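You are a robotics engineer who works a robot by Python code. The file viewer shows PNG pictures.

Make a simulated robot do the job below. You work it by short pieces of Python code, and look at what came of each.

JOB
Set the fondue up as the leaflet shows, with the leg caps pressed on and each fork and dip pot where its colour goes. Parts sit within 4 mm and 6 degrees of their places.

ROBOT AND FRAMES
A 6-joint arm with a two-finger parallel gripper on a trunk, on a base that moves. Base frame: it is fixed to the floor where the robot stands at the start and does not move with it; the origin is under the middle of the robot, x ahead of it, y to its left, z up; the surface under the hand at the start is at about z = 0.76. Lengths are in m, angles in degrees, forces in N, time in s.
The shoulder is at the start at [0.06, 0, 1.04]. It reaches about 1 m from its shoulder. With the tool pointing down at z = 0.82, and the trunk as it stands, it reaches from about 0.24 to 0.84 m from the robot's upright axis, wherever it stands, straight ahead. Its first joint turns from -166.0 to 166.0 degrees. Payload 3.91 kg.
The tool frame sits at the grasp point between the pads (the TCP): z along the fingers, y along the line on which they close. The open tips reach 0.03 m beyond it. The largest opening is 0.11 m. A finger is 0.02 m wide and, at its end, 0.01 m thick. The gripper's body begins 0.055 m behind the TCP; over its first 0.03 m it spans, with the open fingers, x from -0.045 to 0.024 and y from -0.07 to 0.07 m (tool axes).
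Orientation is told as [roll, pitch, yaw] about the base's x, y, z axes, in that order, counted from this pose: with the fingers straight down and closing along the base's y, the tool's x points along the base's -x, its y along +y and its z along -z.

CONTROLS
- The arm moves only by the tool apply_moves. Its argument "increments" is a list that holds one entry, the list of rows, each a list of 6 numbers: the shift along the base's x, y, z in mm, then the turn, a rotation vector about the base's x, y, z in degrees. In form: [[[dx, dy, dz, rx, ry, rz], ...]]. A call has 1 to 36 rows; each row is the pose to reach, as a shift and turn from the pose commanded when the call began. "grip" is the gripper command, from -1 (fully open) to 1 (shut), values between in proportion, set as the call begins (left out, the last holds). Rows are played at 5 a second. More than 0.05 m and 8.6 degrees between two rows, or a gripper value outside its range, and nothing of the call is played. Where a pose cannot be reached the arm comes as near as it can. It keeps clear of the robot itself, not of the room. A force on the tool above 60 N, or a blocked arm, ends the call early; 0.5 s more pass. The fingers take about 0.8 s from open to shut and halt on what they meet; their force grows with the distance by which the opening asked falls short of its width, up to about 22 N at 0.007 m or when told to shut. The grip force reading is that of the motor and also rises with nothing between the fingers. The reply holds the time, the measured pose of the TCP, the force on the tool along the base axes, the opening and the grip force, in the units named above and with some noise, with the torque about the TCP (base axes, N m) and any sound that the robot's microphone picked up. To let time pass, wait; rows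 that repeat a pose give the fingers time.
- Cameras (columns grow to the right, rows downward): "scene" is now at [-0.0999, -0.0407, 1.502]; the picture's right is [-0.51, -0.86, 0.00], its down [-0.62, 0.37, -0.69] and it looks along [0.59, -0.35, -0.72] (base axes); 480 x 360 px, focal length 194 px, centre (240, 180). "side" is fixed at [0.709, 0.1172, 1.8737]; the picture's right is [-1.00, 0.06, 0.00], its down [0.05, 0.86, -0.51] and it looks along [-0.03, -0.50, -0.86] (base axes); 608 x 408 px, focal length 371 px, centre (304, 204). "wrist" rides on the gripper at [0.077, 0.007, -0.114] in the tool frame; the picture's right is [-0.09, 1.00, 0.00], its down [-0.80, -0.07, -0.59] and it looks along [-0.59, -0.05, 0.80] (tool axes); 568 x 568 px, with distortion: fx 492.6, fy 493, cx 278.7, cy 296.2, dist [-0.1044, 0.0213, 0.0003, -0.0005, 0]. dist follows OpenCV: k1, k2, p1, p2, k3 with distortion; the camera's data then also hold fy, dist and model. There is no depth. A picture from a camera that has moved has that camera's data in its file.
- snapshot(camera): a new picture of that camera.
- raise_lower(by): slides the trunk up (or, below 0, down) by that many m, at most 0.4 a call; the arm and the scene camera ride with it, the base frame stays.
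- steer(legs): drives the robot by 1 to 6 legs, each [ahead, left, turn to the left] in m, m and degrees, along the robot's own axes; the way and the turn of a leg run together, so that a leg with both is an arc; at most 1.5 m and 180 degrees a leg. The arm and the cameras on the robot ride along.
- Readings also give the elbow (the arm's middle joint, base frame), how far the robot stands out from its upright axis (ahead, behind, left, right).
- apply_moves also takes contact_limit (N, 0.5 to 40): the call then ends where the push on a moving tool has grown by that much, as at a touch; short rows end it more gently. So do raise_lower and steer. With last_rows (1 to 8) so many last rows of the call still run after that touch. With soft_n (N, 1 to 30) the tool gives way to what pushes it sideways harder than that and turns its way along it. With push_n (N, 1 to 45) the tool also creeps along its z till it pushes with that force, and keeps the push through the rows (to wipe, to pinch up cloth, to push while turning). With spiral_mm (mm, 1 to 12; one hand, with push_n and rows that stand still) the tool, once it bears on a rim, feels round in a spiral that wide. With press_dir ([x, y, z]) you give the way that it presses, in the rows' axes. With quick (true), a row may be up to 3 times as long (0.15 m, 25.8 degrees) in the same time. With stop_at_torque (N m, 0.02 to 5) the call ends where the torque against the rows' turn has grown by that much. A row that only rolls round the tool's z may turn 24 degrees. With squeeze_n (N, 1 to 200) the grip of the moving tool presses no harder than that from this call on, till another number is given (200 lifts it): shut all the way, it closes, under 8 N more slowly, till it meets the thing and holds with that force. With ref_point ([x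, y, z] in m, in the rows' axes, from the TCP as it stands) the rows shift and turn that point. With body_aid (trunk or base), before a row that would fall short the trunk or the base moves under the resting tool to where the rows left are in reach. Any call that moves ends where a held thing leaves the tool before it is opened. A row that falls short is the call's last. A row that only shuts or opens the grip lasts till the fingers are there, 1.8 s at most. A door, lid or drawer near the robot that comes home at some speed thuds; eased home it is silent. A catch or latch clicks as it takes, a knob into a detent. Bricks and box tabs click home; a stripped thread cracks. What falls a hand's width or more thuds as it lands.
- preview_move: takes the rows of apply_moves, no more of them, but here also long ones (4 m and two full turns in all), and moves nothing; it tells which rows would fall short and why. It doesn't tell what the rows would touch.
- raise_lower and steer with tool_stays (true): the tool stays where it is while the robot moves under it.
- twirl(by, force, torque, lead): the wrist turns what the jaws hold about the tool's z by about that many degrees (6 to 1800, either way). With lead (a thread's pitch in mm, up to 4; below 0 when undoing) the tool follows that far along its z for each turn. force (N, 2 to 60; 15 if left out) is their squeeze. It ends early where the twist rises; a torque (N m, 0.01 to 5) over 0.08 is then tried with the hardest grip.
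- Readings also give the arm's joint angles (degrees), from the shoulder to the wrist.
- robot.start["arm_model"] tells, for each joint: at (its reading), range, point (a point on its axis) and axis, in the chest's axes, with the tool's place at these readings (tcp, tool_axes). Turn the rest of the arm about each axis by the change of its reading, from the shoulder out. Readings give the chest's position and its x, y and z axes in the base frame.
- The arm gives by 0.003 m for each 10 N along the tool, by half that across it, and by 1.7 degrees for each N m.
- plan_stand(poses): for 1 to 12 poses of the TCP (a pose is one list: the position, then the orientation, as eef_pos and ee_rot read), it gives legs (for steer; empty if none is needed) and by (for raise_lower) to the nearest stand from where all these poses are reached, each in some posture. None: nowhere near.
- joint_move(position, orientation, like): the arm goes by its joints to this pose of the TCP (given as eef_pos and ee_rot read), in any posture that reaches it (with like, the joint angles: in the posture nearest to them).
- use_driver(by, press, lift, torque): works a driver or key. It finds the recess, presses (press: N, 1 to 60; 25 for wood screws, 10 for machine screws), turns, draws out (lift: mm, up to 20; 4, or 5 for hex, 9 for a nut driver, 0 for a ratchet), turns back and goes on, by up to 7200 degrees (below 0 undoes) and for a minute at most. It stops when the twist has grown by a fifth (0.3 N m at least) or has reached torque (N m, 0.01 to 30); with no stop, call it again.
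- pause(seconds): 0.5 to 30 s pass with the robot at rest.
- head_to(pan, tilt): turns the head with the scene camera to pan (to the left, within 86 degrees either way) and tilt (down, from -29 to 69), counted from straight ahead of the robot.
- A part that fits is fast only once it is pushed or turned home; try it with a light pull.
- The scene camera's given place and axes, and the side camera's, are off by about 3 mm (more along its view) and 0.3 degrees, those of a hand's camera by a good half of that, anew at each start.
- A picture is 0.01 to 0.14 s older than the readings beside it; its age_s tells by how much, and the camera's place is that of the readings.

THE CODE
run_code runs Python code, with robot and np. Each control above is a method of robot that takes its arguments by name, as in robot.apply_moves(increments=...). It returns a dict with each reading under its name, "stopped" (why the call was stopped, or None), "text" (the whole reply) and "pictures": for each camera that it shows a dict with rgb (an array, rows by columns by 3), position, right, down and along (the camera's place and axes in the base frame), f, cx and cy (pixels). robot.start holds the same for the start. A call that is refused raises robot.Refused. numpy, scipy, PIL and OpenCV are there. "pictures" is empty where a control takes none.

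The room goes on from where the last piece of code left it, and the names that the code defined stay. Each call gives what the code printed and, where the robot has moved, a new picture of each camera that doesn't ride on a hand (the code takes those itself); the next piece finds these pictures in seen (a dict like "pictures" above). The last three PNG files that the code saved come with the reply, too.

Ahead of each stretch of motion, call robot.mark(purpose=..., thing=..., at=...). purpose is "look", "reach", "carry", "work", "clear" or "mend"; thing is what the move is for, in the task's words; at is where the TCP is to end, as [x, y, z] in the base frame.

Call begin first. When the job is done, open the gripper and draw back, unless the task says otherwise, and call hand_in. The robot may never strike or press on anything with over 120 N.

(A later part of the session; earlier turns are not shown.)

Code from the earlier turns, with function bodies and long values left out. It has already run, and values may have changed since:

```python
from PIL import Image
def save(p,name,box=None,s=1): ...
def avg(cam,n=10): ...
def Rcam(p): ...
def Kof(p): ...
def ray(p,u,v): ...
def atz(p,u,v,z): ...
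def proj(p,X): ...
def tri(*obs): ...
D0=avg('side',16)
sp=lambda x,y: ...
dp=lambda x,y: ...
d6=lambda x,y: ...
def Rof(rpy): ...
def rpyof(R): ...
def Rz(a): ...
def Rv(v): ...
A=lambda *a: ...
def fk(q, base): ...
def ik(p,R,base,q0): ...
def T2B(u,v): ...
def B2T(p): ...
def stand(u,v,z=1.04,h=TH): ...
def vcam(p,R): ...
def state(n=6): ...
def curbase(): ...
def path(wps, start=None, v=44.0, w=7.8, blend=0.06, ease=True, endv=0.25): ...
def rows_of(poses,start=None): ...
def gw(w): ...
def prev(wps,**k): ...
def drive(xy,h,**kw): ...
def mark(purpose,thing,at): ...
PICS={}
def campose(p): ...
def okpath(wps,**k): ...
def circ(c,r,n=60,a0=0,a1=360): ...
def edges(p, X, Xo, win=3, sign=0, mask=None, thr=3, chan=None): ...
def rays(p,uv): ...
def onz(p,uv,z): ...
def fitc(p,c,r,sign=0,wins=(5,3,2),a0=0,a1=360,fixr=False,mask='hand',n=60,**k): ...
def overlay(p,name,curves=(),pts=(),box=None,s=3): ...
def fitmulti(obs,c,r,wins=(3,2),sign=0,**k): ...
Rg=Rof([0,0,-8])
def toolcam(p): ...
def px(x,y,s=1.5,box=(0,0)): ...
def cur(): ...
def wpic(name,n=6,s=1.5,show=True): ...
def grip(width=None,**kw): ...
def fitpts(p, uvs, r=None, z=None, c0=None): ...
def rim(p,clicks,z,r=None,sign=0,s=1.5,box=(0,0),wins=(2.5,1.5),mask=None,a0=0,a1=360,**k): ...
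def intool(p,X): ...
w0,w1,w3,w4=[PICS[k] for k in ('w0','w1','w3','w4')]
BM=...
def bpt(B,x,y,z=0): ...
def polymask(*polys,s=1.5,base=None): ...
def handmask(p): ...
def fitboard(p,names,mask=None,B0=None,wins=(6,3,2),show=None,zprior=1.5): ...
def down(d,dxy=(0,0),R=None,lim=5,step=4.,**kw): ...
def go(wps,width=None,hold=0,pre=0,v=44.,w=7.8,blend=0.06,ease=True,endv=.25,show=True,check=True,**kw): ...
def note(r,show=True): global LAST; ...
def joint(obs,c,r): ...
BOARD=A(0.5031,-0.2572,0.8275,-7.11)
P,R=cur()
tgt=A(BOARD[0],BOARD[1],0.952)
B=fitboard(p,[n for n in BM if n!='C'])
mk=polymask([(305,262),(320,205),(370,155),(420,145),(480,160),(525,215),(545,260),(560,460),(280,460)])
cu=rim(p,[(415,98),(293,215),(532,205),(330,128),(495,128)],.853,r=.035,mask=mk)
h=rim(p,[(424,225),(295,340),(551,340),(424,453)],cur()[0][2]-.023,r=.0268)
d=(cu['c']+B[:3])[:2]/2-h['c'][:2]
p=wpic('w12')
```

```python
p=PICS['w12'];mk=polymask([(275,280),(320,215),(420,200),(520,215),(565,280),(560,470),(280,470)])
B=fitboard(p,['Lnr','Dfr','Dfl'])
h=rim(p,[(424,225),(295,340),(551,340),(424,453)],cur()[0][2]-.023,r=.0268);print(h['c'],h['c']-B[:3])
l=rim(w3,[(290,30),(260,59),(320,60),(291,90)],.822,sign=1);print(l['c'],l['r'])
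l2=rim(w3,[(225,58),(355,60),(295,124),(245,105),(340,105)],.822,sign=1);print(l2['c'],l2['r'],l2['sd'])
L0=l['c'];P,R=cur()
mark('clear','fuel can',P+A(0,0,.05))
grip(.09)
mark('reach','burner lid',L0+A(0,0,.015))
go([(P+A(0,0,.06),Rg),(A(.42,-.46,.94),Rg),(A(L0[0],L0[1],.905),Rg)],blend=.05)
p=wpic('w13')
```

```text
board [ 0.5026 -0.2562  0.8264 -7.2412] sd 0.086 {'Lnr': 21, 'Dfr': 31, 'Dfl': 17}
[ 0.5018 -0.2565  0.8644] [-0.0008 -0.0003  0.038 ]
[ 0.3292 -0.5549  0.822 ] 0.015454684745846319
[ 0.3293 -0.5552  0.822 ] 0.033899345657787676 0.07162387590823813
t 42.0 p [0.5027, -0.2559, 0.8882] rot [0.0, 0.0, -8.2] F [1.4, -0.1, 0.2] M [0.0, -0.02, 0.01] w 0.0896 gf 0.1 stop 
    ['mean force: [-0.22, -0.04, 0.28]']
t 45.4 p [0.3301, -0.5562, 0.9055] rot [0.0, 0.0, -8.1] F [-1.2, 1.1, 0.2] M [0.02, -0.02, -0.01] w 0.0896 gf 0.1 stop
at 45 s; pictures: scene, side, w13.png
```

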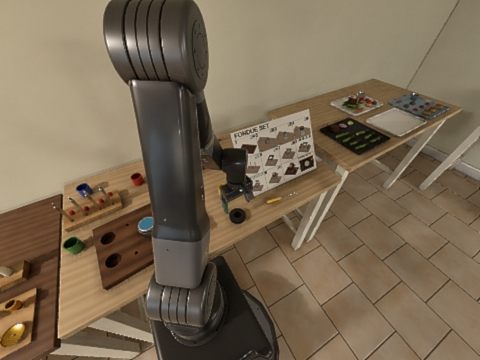

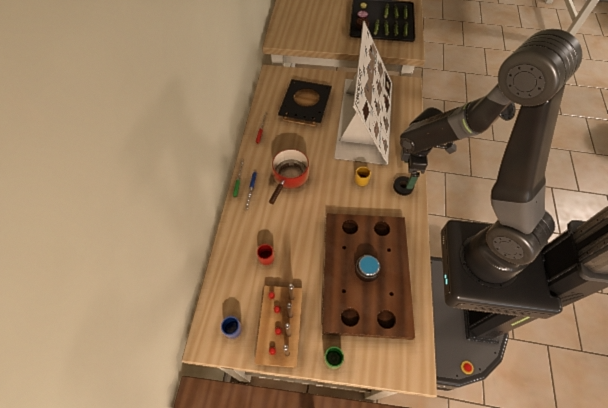

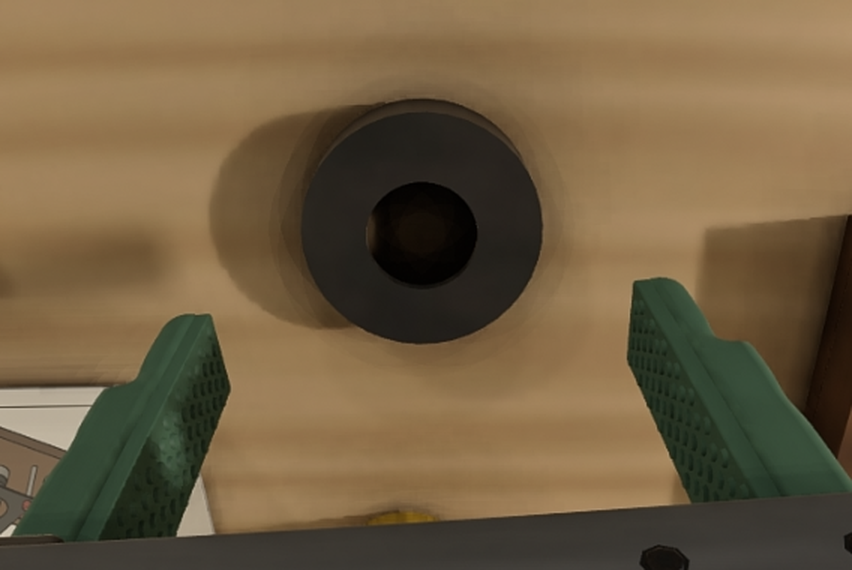

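```python
p=PICS['w13']
a=rim(p,[(422,112),(302,230),(542,225),(422,344)],.82,sign=1);b=rim(p,[(422,181),(366,235),(477,233),(422,289)],.82,sign=1)
print(a['c'],a['r'],a['sd'],b['c'],b['r'],b['sd'])
print(joint([(p,a['e']),(w3,l2['e'])],a['c'],a['r']),joint([(p,b['e']),(w3,l['e'])],b['c'],b['r']))
for z in (.816,.818,.82,.822):
    a=rim(p,[(422,112),(302,230),(542,225),(422,344)],z,sign=1);print(z,a['c'],a['r'],np.linalg.norm(atz(p,*px(422,99),.801)[:2]-a['c'][:2]))
```

```text
[ 0.3289 -0.5556  0.82  ] 0.033539400586974875 0.05164335491511518 [ 0.3283 -0.5553  0.82  ] 0.015080993898361298 0.09157072442040823
(array([ 0.3305, -0.5561,  0.8159,  0.0344]), np.float64(0.2430616727562493)) (array([ 0.3303, -0.5559,  0.8164,  0.0156]), np.float64(0.3140970828028836))
0.816 [ 0.3304 -0.5559  0.816 ] 0.03421727948489507 0.034442636761820154
0.818 [ 0.3296 -0.5557  0.818 ] 0.03387834022824819 0.033686562107388254
0.82 [ 0.3289 -0.5556  0.82  ] 0.033539400586974875 0.03293048966602137
0.822 [ 0.3281 -0.5554  0.822 ] 0.03320046056352227 0.03217441960436996
at 45 s; pictures: none, as the robot has not moved
```

```python
G=A(0.3300,-0.5558,0.8365)
mark('reach','burner lid',G)
go([(G,Rg)],v=25)
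r=grip()
p=wpic('w14',show=False)
assert .06<r['width']<.072
P,R=cur();tgt=A(0.5024,-0.257,0.925)
mark('carry','burner lid',[.5024,-.257,.889])
go([(A(P[0]+.005,P[1]+.005,.925),Rg),(A(.43,-.45,.945),Rg),(tgt+A(0,0,.02),Rg),(tgt,Rg)],blend=.05,v=40)
p=wpic('w15')
```

```text
t 46.9 p [0.3299, -0.5557, 0.8376] rot [0.1, 0.0, -8.1] F [-0.2, -0.4, 0.4] M [-0.01, -0.01, -0.01] w 0.0896 gf 0.1 stop 
t 48.2 p [0.3305, -0.5557, 0.8377] rot [0.1, 0.1, -8.1] F [-0.5, 0.1, 0.5] M [0.02, 0.02, -0.01] w 0.0681 gf 21.6 stop 
    ['mean force: [0.18, 0.03, 0.0]']
t 52.0 p [0.5031, -0.2567, 0.9245] rot [0.1, 0.1, -8.0] F [0.1, 0.0, -1.1] M [-0.03, 0.01, 0.04] w 0.0681 gf 21.7 stop
at 52 s; pictures: scene, side, w15.png
```

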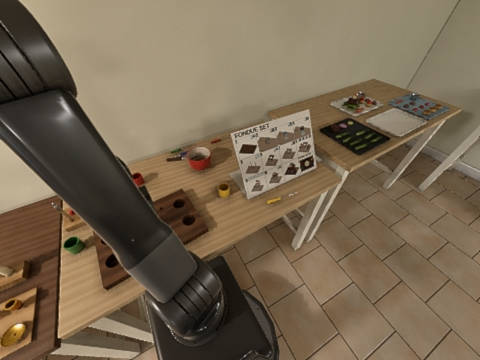

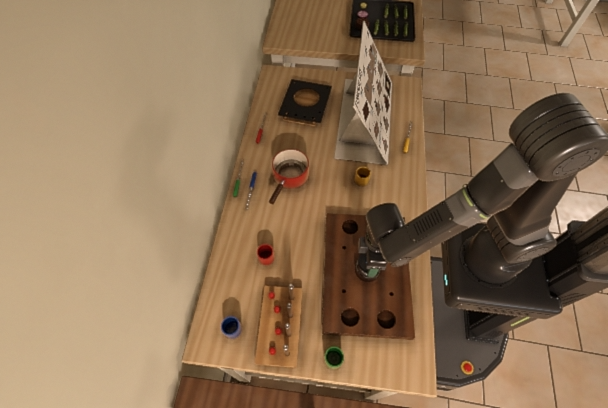

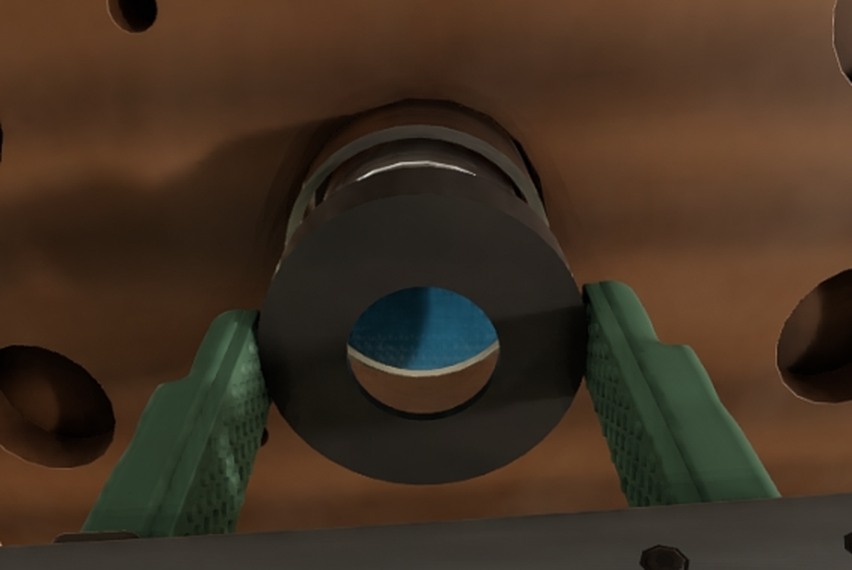

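```python
p=PICS['w15']
B=fitboard(p,['Lnr','Dfr','Dfl','Dnl'])
q=PICS['w14']
a=rim(q,[(422,194),(259,345),(587,345),(424,485)],.817,r=.034,sign=1);lidT=intool(q,a['c']);print(a['c'],a['sd'],lidT)
a2=rim(p,[(422,194),(259,345),(587,345),(424,485)],cur()[0][2]-.02,r=.034,wins=(1.5,));print(a2['c'],a2['sd'],intool(p,a2['c']))
can,_,sd=fitpts(p,[px(*x) for x in [(352,354),(380,370),(422,378),(470,367),(497,349),(420,161),(375,168),(465,168)]],r=.0287,c0=A(.502,-.257,.864));print('can',can,sd,can-B[:3])
overlay(p,'a.png',curves=[circ(B[:3]+A(-.0008,-.0003,.038),.0287,90)],pts=[a2['e']],box=(160,60,400,330),s=3.5)
```

```text
board [ 0.5031 -0.2561  0.8262 -7.1136] sd 0.109 {'Lnr': 16, 'Dfr': 52, 'Dfl': 37, 'Dnl': 9}
[ 0.3298 -0.556   0.8172] 0.041311732456764116 [0.     0.0001 0.0203]
[ 0.5027 -0.256   0.9037] 0.039365773846569696 [-0.0001  0.0001  0.0203]
can [ 0.5016 -0.256   0.866 ] 0.20006391468129978 [-0.0015  0.0001  0.0398]
at 52 s; pictures: a.png
```

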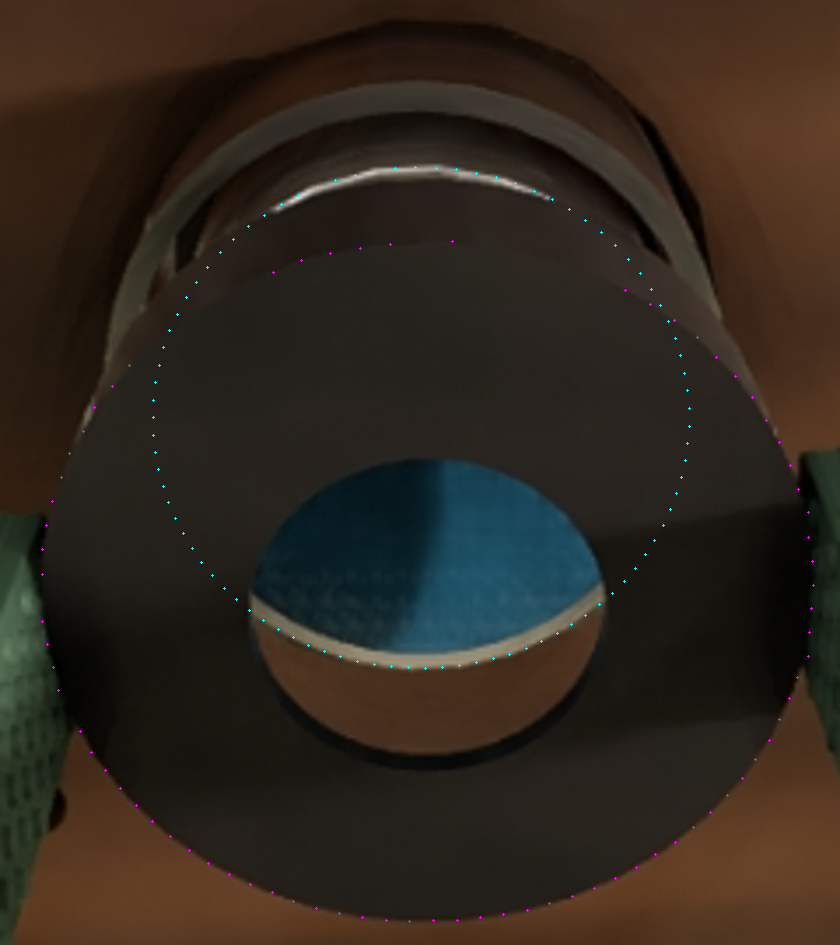

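```python
down(.045,(0,-.0002),lim=8,step=3.5)
p=wpic('w16');print(cur()[0])
```

```text
t 54.1 p [0.5023, -0.255, 0.9044] rot [0.0, 0.1, -8.1] F [-1.0, -0.4, -0.3] M [-0.07, 0.0, -0.01] w 0.0681 gf 21.8 stop stopped in row 8: the force on the tool changed by as much as was aske
[ 0.5027 -0.2557  0.9043]
at 54 s; pictures: scene, side, w16.png
```

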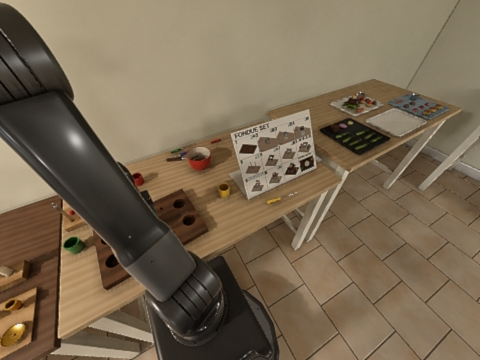

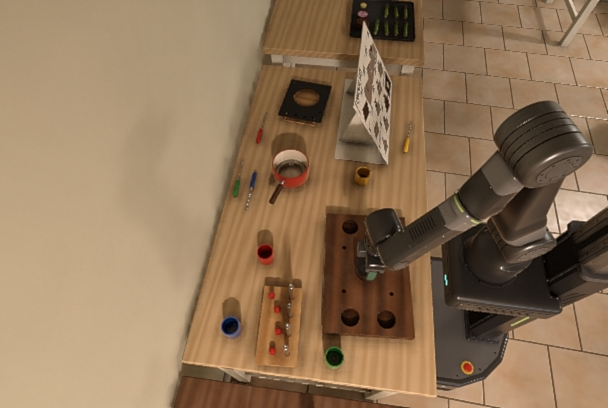

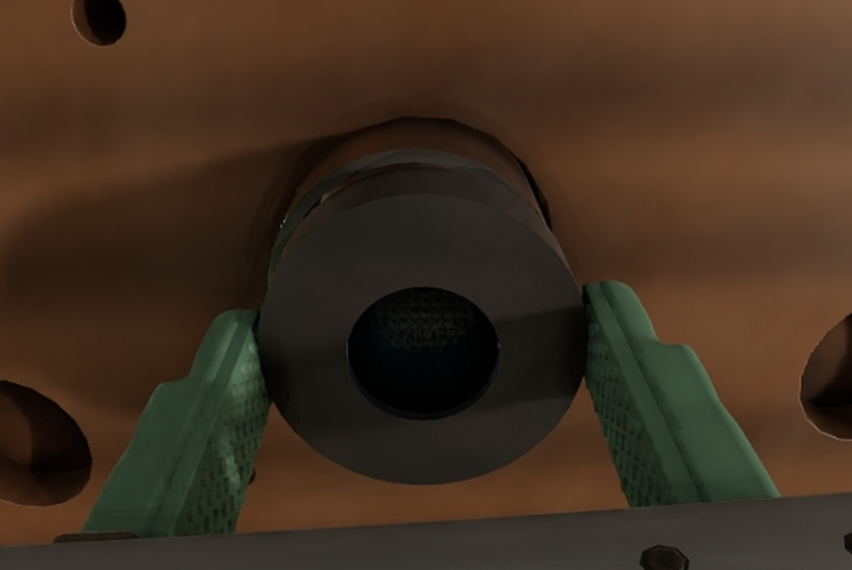

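```python
p=PICS['w16']
mk=polymask([(270,270),(310,190),(420,145),(520,185),(575,270),(590,480),(260,480)])
B=fitboard(p,['Lnr','Dfr','Dfl'])
P,R=p['tcp'];L=P+R@lidT;print(L,L-B[:3])
g=(np.clip(p['rgb']/255.,0,1)**.55*255).astype(np.uint8);q=dict(p);q['rgb']=g
overlay(q,'a.png',curves=[circ(B[:3]+A(-.0008,-.0002,.038),.0287,90)],box=(160,60,400,330),s=3.5)
q=dict(PICS['w13']);q['rgb']=(np.clip(q['rgb']/255.,0,1)**.5*255).astype(np.uint8);save(q,'b.png',(190,50,370,240),5)
im=Image.fromarray(PICS['w2']['rgb'][:400]).rotate(180);im.crop((280,70,480,180)).resize((1400,770),Image.LANCZOS).save('c.png')
```

```text
board [ 0.5031 -0.2567  0.8278 -7.1452] sd 0.102 {'Lnr': 19, 'Dfr': 42, 'Dfl': 27}
[ 0.5026 -0.2556  0.884 ] [-0.0005  0.0011  0.0563]
at 54 s; pictures: a.png, b.png, c.png
```

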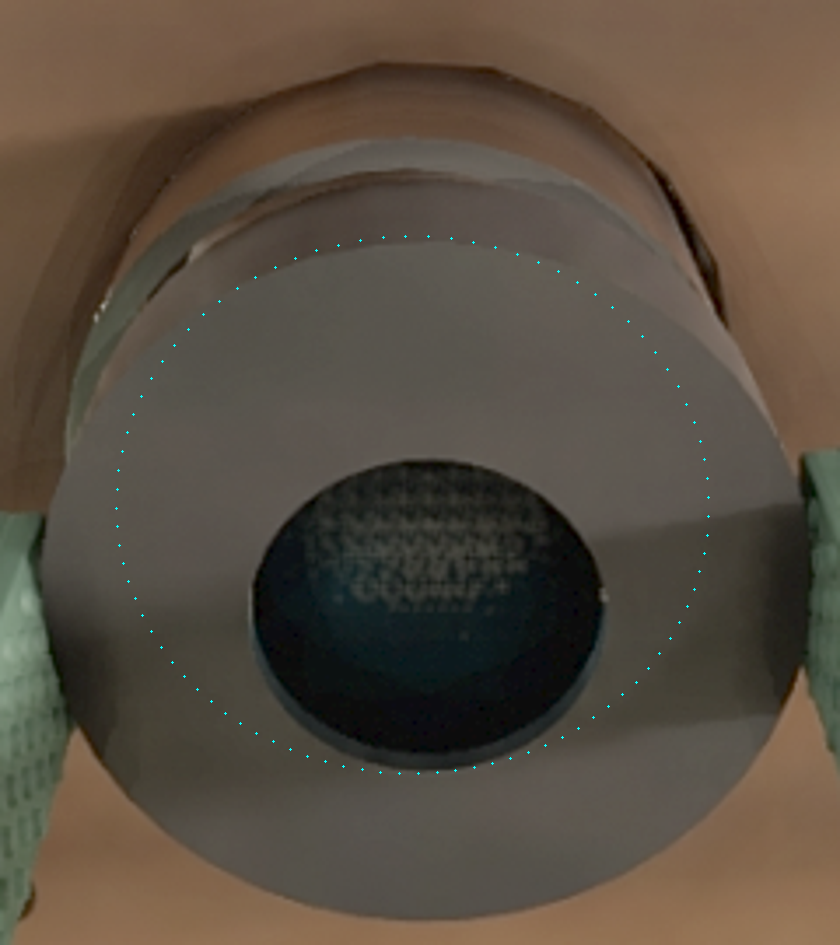

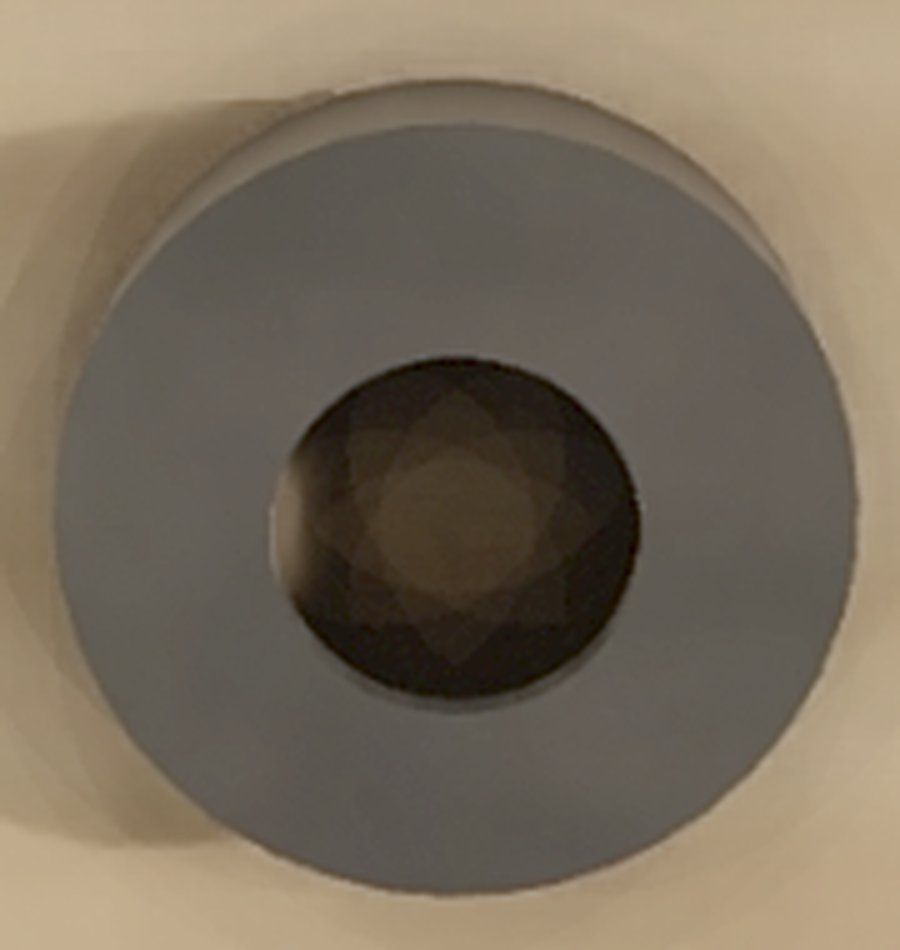

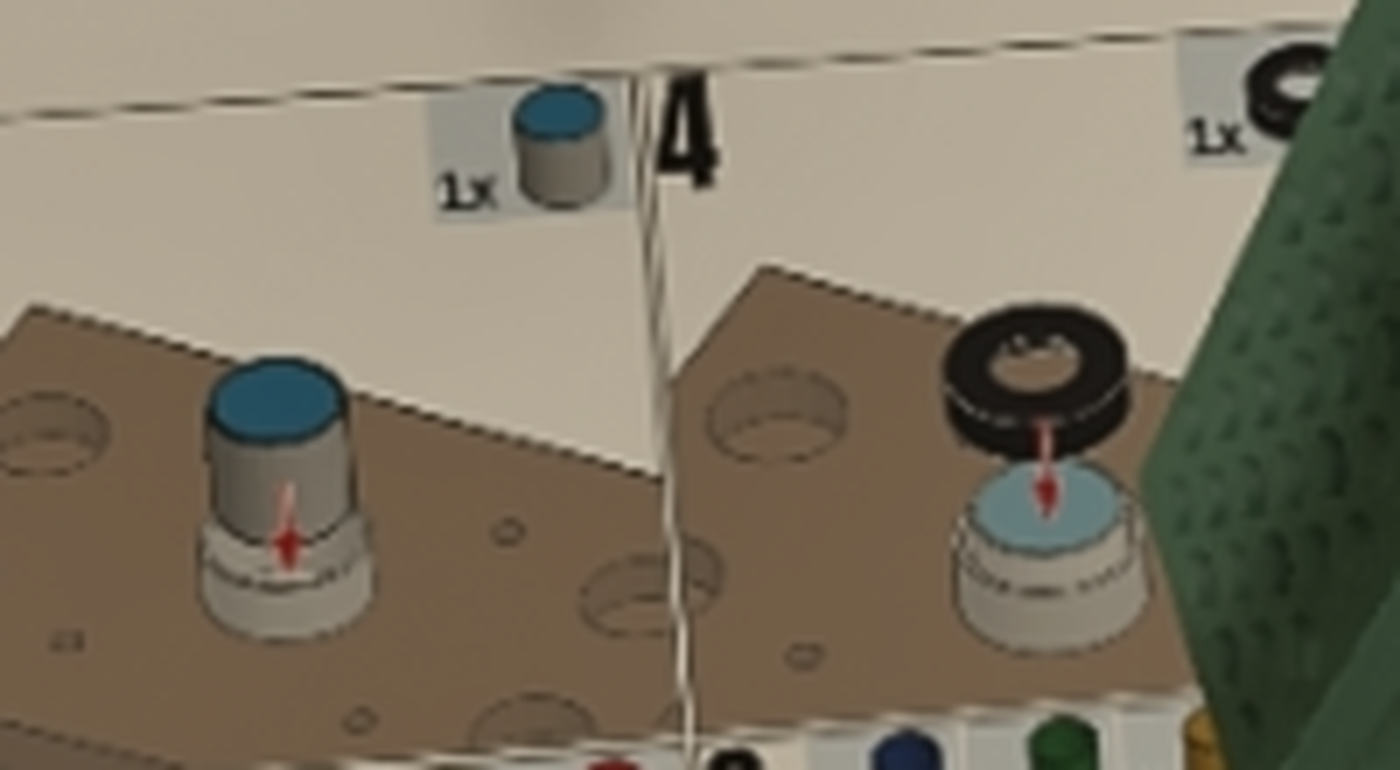

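```python
mark('work','burner lid',[.5023,-.257,.889])
P,R=cur()
rows=[[-.1,-1.0,.3,0,0,0],[-.2,-1.5,0,0,0,0]]+[[-.2,-1.5,-z,0,0,0] for z in (1.5,4,7,10,13,16,19,22)]
note(robot.apply_moves(increments=[rows],contact_limit=8))
p=wpic('w17');print(cur()[0]);B=fitboard(p,['Lnr','Dfr','Dfl']);P,R=p['tcp'];print(P+R@lidT-B[:3])
```

```text
t 56.5 p [0.5025, -0.2573, 0.8901] rot [0.0, 0.0, -8.0] F [0.4, 0.2, 1.8] M [0.02, -0.02, 0.01] w 0.0676 gf 21.7 stop stopped in row 9: the force on the tool changed by as much as was aske
[ 0.5026 -0.2573  0.8908]
board [ 0.5036 -0.2569  0.8263 -7.1228] sd 0.1 {'Lnr': 20, 'Dfr': 38, 'Dfl': 19}
[-0.001  -0.0003  0.0442]
at 56 s; pictures: scene, side, w17.png
```

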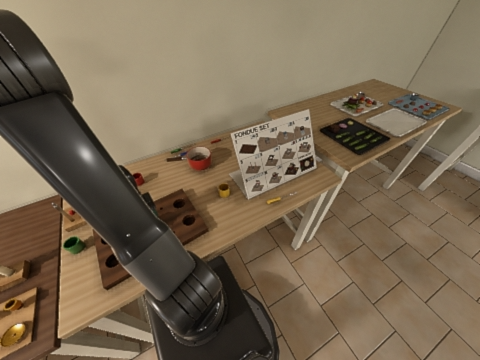

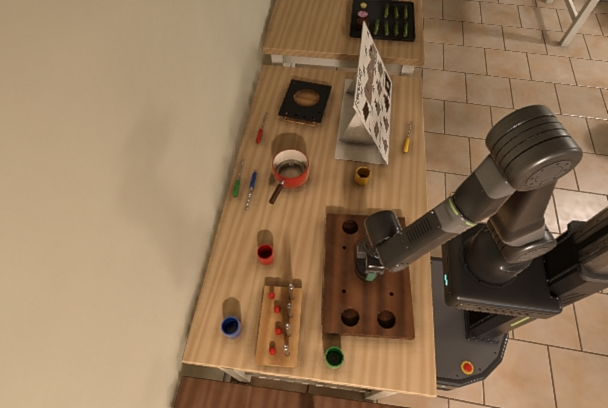

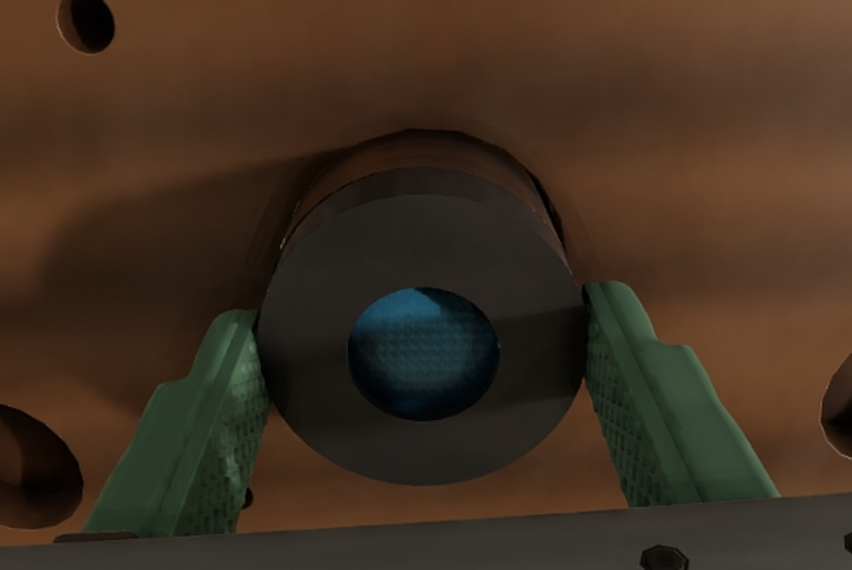

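```python
d2=lambda x,y:px(x,y,6,(200,200))
tips=[(547,515),(535,628),(525,750),(514,880)]
LEG=[atz(D0,*d2(*t),.9398) for t in tips]
for L in LEG: print(L,B2T(L))
a1=lambda x,y:px(x,y,6,(330,130))
print('shoulder',atz(w1,*a1(610,652),.93),[atz(w1,*a1(610,652),z) for z in (.925,.92)])
for z in (.82,.825,.83): print('base',z,atz(w1,*a1(441,320),z),atz(w1,*a1(768,280),z),atz(w1,*a1(1093,243),z))
print('rack corner',tri((w1,*a1(235,175)),(D0,*d2(612,530))),tri((w1,*a1(262,797)),(D0,*d2(386,517))))
caps=[(429,570),(463,655),(469,785),(435,905)]
print('cap',tri((w1,*a1(448,706)),(D0,*d2(429,567))))
print([atz(D0,*d2(*c),.838) for c in caps])
save(D0,'a.png',(250,270,310,375),10)
save(PICS['w0'],'b.png',(70,270,240,370),7)
```

```text
[ 0.7248 -0.1875  0.9398] [ 0.7471 -0.0483]
[ 0.7319 -0.1391  0.9398] [0.745  0.0005]
[ 0.738  -0.0895  0.9398] [0.7417 0.0503]
[ 0.7442 -0.0396  0.9398] [0.7385 0.1006]
shoulder [ 0.7241 -0.1892  0.93  ] [array([ 0.7273, -0.1883,  0.925 ]), array([ 0.7306, -0.1874,  0.92  ])]
base 0.82 [ 0.7295 -0.1877  0.82  ] [ 0.736  -0.1382  0.82  ] [ 0.7428 -0.0886  0.82  ]
base 0.825 [ 0.7271 -0.1884  0.825 ] [ 0.7335 -0.1395  0.825 ] [ 0.7402 -0.0905  0.825 ]
base 0.83 [ 0.7246 -0.1891  0.83  ] [ 0.731  -0.1408  0.83  ] [ 0.7376 -0.0924  0.83  ]
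rack corner (array([ 0.6957, -0.2147,  0.8272]), [np.float64(0.2), np.float64(0.2)]) (array([ 0.8046, -0.229 ,  0.8239]), [np.float64(0.1), np.float64(0.1)])
cap (array([ 0.7833, -0.1982,  0.8418]), [np.float64(0.6), np.float64(0.6)])
[array([ 0.7832, -0.1974,  0.838 ]), array([ 0.7682, -0.1566,  0.838 ]), array([ 0.7668, -0.0983,  0.838 ]), array([ 0.783 , -0.0484,  0.838 ])]
at 56 s; pictures: a.png, b.png
```

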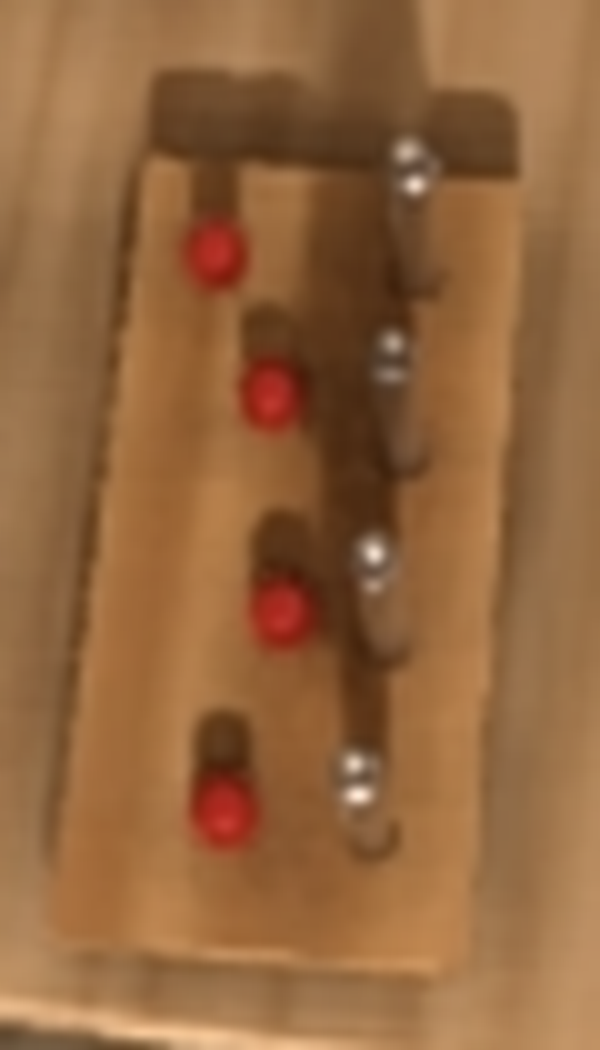

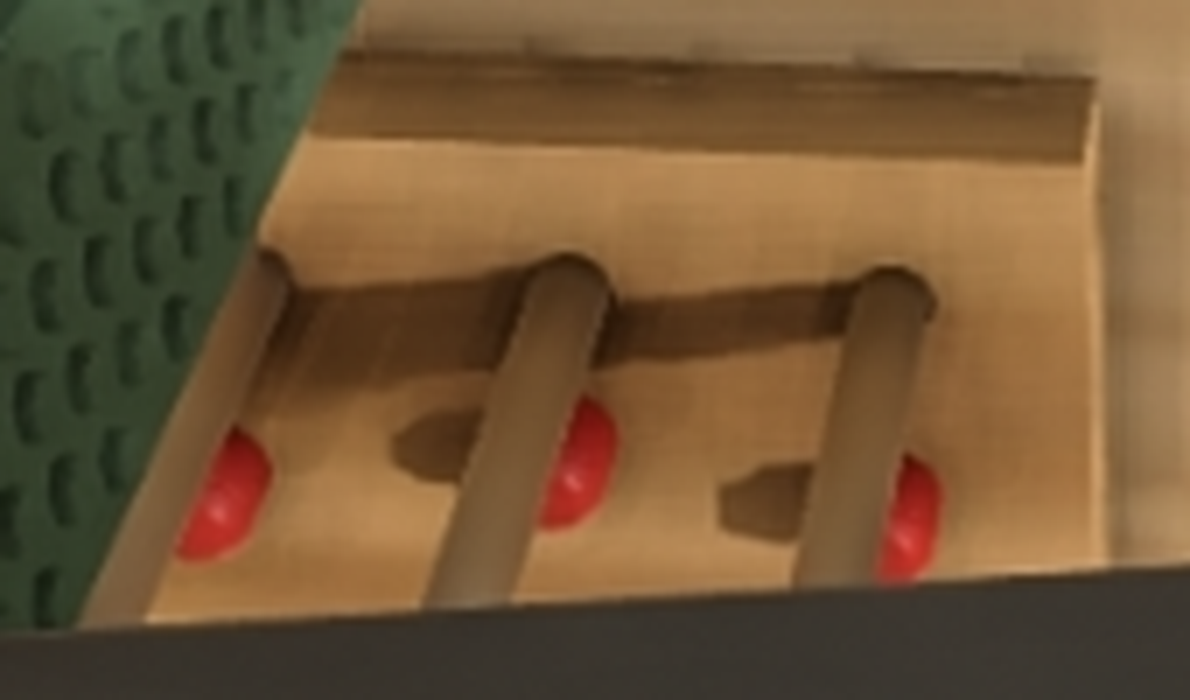

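```python
P,R=cur()
mark('clear','burner lid',P+A(0,0,.05))
grip(.082)
go([(P+A(0,0,.05),Rg)],endv=.7,show=False)
mark('reach','leg',[.727,-.188,.915])
go([(A(.60,-.228,1.0),Rg),(A(.726,-.188,.992),Rg)],width=.034,blend=.08)
p=wpic('w18',s=2)
```

```text
t 57.2 p [0.5026, -0.2578, 0.8897] rot [0.0, 0.0, -8.0] F [0.1, 0.3, 0.1] M [0.01, 0.0, 0.01] w 0.0819 gf 0.1 stop 
    ['mean force: [-0.36, -0.04, 0.9]']
t 61.3 p [0.7242, -0.1875, 0.9918] rot [-0.2, 0.2, -8.1] F [0.0, 0.7, -0.5] M [0.04, -0.01, 0.0] w 0.0339 gf 0.1 stop
at 61 s; pictures: scene, side, w18.png
```

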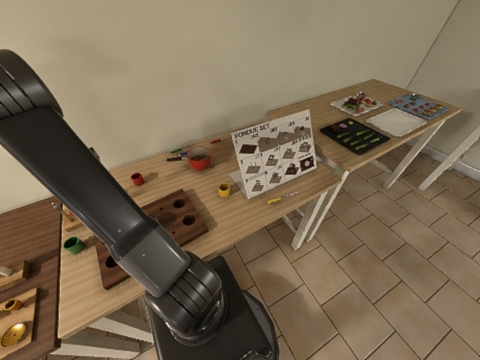

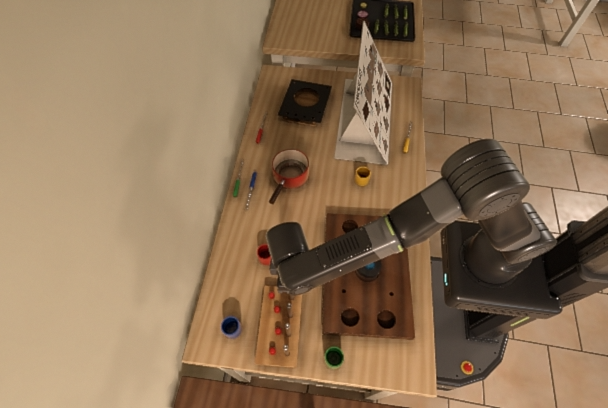

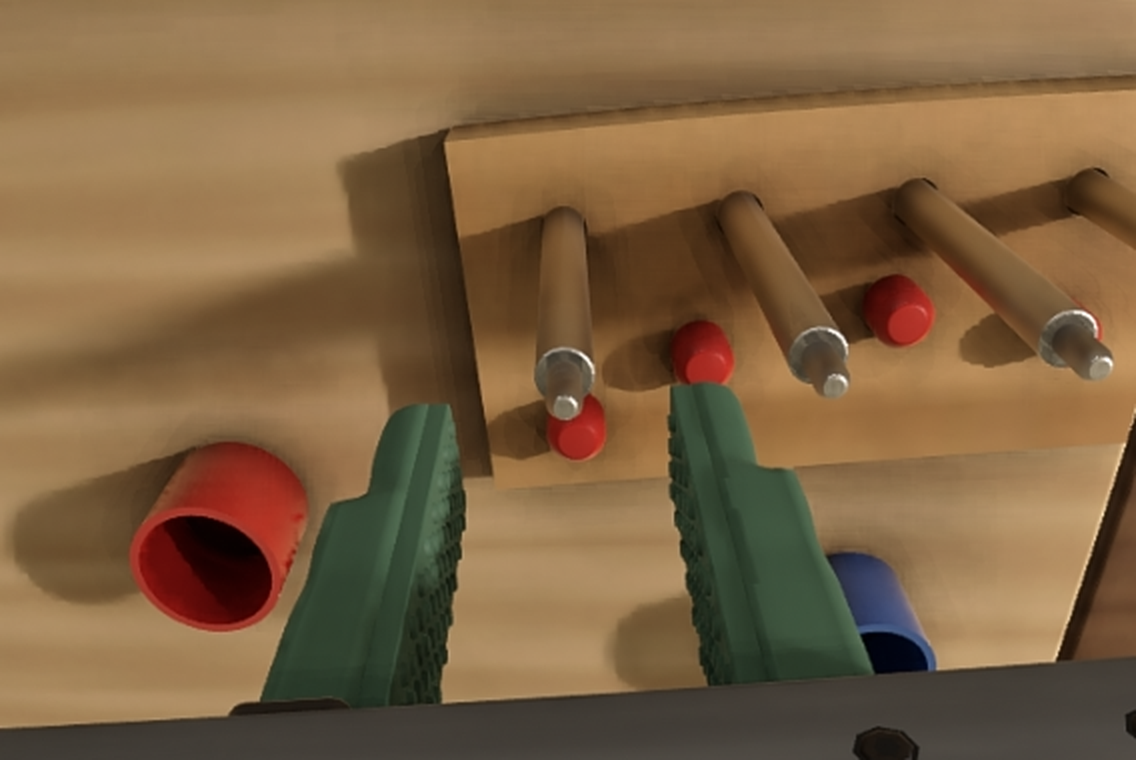

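```python
p=PICS['w18'];s2=lambda x,y:px(x,y,2)
print('tip1',tri((p,*s2(565,407)),(w1,*a1(636,706)),(D0,*d2(547,515))))
print('tip1',tri((p,*s2(565,407)),(D0,*d2(547,515))))
print('tip2',tri((p,*s2(834,384)),(D0,*d2(535,628))))
print('tip3',tri((p,*s2(1100,366)),(D0,*d2(525,750))))
print('rackc',tri((p,*s2(446,143)),(w1,*a1(235,175))),tri((p,*s2(493,488)),(w1,*a1(262,797))))
for z in (.938,.94,.942): 
    T=[atz(p,*s2(*t),z) for t in [(565,407),(834,384),(1100,366)]];print(z,T,np.linalg.norm(T[2]-T[0]))
for z in (.92,.923,.926): 
    T=[atz(p,*s2(*t),z) for t in [(565,374),(819,355),(1070,338)]];print(z,T,np.linalg.norm(T[2]-T[0]),np.linalg.norm(atz(p,*s2(535,376),z)-atz(p,*s2(594.5,372),z)))
for z in (.824,.826,.828): 
    T=[atz(p,*s2(*t),z) for t in [(564,228),(741,213),(916,200),(1089,191)]];print(z,T,np.linalg.norm(T[3]-T[0]))
save(p,'a.png',(250,80,450,240),6)
```

```text
tip1 (array([ 0.7258, -0.188 ,  0.9406]), [np.float64(1.3), np.float64(1.0), np.float64(1.2)])
tip1 (array([ 0.7251, -0.1867,  0.9442]), [np.float64(0.7), np.float64(0.7)])
tip2 (array([ 0.7323, -0.1391,  0.9417]), [np.float64(0.7), np.float64(0.7)])
tip3 (array([ 0.7389, -0.0901,  0.9408]), [np.float64(1.2), np.float64(1.2)])
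rackc (array([ 0.6986, -0.2141,  0.8198]), [np.float64(0.1), np.float64(0.1)]) (array([ 0.8038, -0.2291,  0.8253]), [np.float64(0.2), np.float64(0.2)])
0.938 [array([ 0.7284, -0.188 ,  0.938 ]), array([ 0.7348, -0.1388,  0.938 ]), array([ 0.7416, -0.0893,  0.938 ])] 0.09958539380730741
0.94 [array([ 0.7274, -0.1878,  0.94  ]), array([ 0.7337, -0.1392,  0.94  ]), array([ 0.7405, -0.0903,  0.94  ])] 0.0983896702081329
0.942 [array([ 0.7265, -0.1876,  0.942 ]), array([ 0.7327, -0.1396,  0.942 ]), array([ 0.7394, -0.0913,  0.942 ])] 0.09719394660895841
0.92 [array([ 0.7297, -0.1883,  0.92  ]), array([ 0.7369, -0.1379,  0.92  ]), array([ 0.7438, -0.0872,  0.92  ])] 0.10205037097851248 0.011979617382771184
0.923 [array([ 0.7284, -0.188 ,  0.923 ]), array([ 0.7355, -0.1384,  0.923 ]), array([ 0.7423, -0.0886,  0.923 ])] 0.10039163797340461 0.011784899945187824
0.926 [array([ 0.7271, -0.1877,  0.926 ]), array([ 0.7341, -0.1389,  0.926 ]), array([ 0.7408, -0.0899,  0.926 ])] 0.09873290496829673 0.011590182507604446
0.824 [array([ 0.7277, -0.1877,  0.824 ]), array([ 0.7345, -0.1385,  0.824 ]), array([ 0.7411, -0.0897,  0.824 ]), array([ 0.7481, -0.0404,  0.824 ])] 0.1487576051147514
0.826 [array([ 0.7271, -0.1876,  0.826 ]), array([ 0.7339, -0.1387,  0.826 ]), array([ 0.7404, -0.0903,  0.826 ]), array([ 0.7474, -0.0413,  0.826 ])] 0.14769720663471425
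0.828 [array([ 0.7266, -0.1875,  0.828 ]), array([ 0.7333, -0.139 ,  0.828 ]), array([ 0.7398, -0.0908,  0.828 ]), array([ 0.7468, -0.0422,  0.828 ])] 0.1466368081546771
at 61 s; pictures: a.png
```

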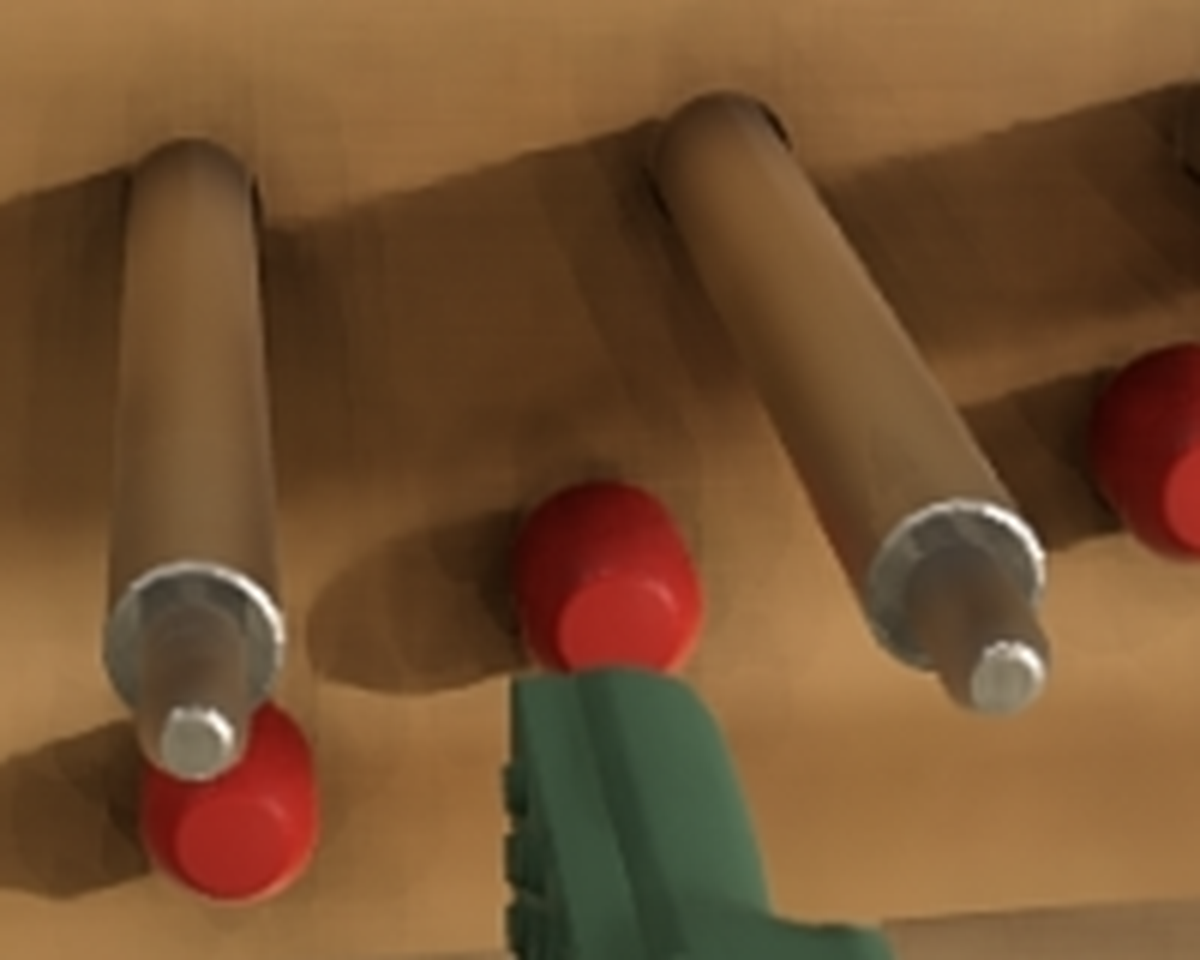

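```python
LEG=[A(.7284,-.188,.908),A(.7353,-.1385,.908),A(.742,-.089,.908),A(.7488,-.0395,.908)]
G=LEG[0];mark('reach','leg',G)
go([(G+A(0,0,.05),Rg),(G,Rg)],v=28,endv=.15)
r=grip()
p=wpic('w19',s=2)
```

```text
t 62.7 p [0.728, -0.1878, 0.9081] rot [-0.2, 0.2, -8.1] F [-0.2, 0.3, -0.4] M [0.0, -0.01, 0.01] w 0.0339 gf 0.0 stop 
t 63.7 p [0.7276, -0.1874, 0.9083] rot [-0.4, -0.3, -8.0] F [0.8, 0.7, 0.6] M [0.05, -0.01, -0.01] w 0.0113 gf 22.1 stop 
    ['mean force: [0.01, -0.26, -0.21]']
at 64 s; pictures: scene, side, w19.png
```

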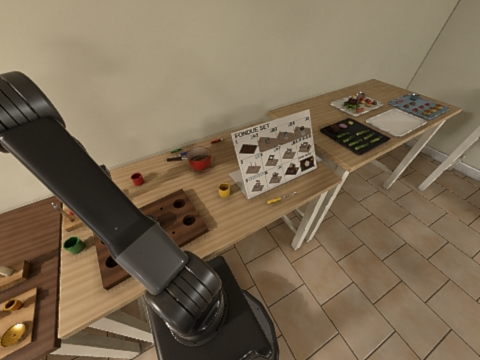

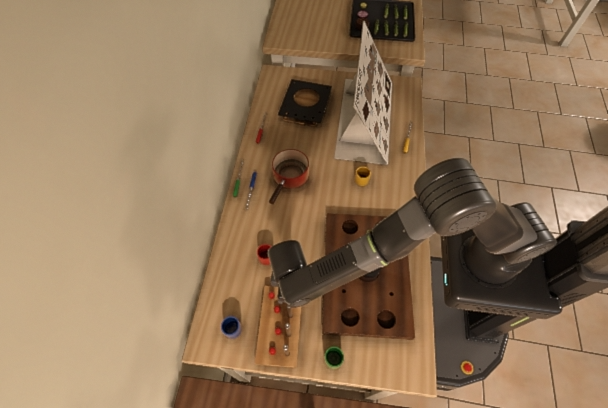

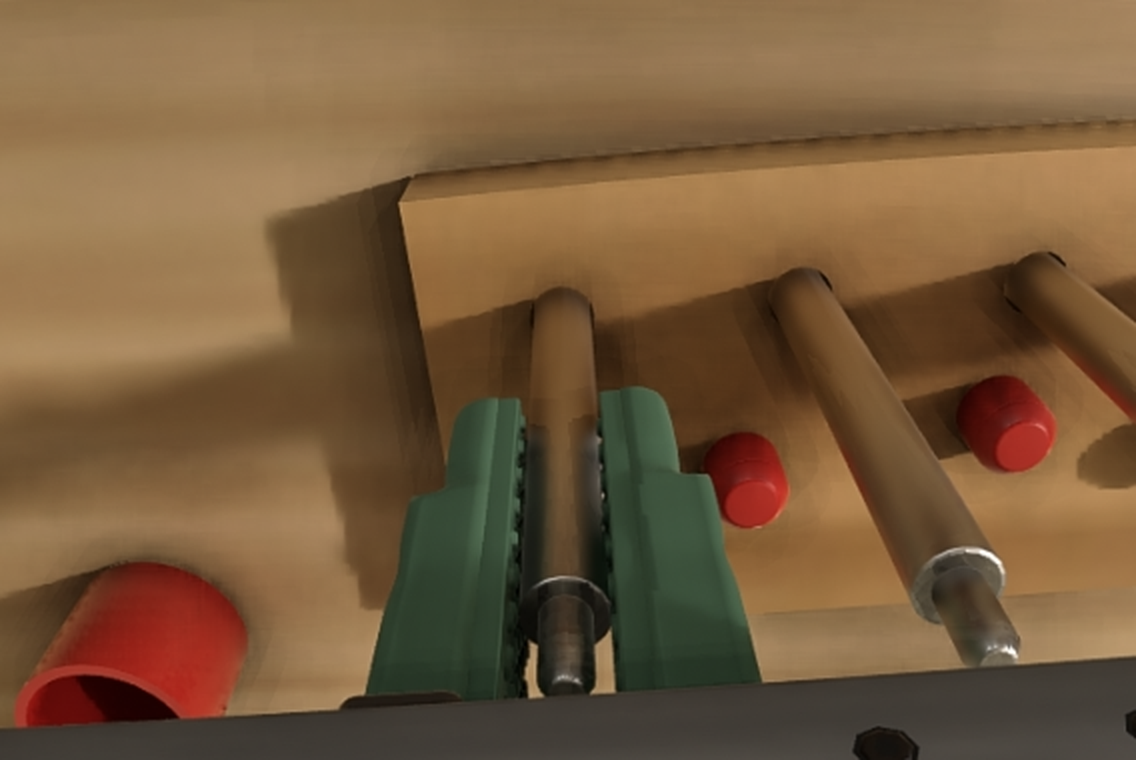

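```python
def carry_leg(hole,name,apex=1.005,hov=.946):
    P,R=cur();H=bpt(BOARD,*BM[hole][:2]);tgt=A(H[0],H[1],hov)
    mark('carry','leg',A(H[0],H[1],.913))
    dirn=(tgt-P)*A(1,1,0);dirn/=np.linalg.norm(dirn)
    go([(P+A(0,0,.035),R,.005),(A(P[0],P[1],apex),R,.05),(A(tgt[0],tgt[1],apex),R,.05),(tgt,R)],v=40,endv=.15)
    return wpic(name,s=2)
p=PICS['w19']
sh=rim(p,[(566,577),(522,612),(610,612),(535,588),(598,588)],.9225,s=2,wins=(1.5,));print(sh['c'],sh['r'],sh['n'],intool(p,sh['c']))
ft=atz(p,*s2(562,288),.822)+A(.0063,-.0009,0);print(ft,intool(p,ft))
p=carry_leg('Lnr','w20')
```

```text
[ 0.7282 -0.1876  0.9225] 0.005671444045316993 55 [-0.0002  0.0002 -0.014 ]
[ 0.728  -0.1879  0.822 ] [0.0004 0.0006 0.0865]
t 67.7 p [0.4275, -0.3166, 0.9448] rot [-0.4, -0.3, -8.0] F [-0.5, -0.3, -0.7] M [0.0, 0.03, 0.02] w 0.0113 gf 22.3 stop
at 68 s; pictures: scene, side, w20.png
```

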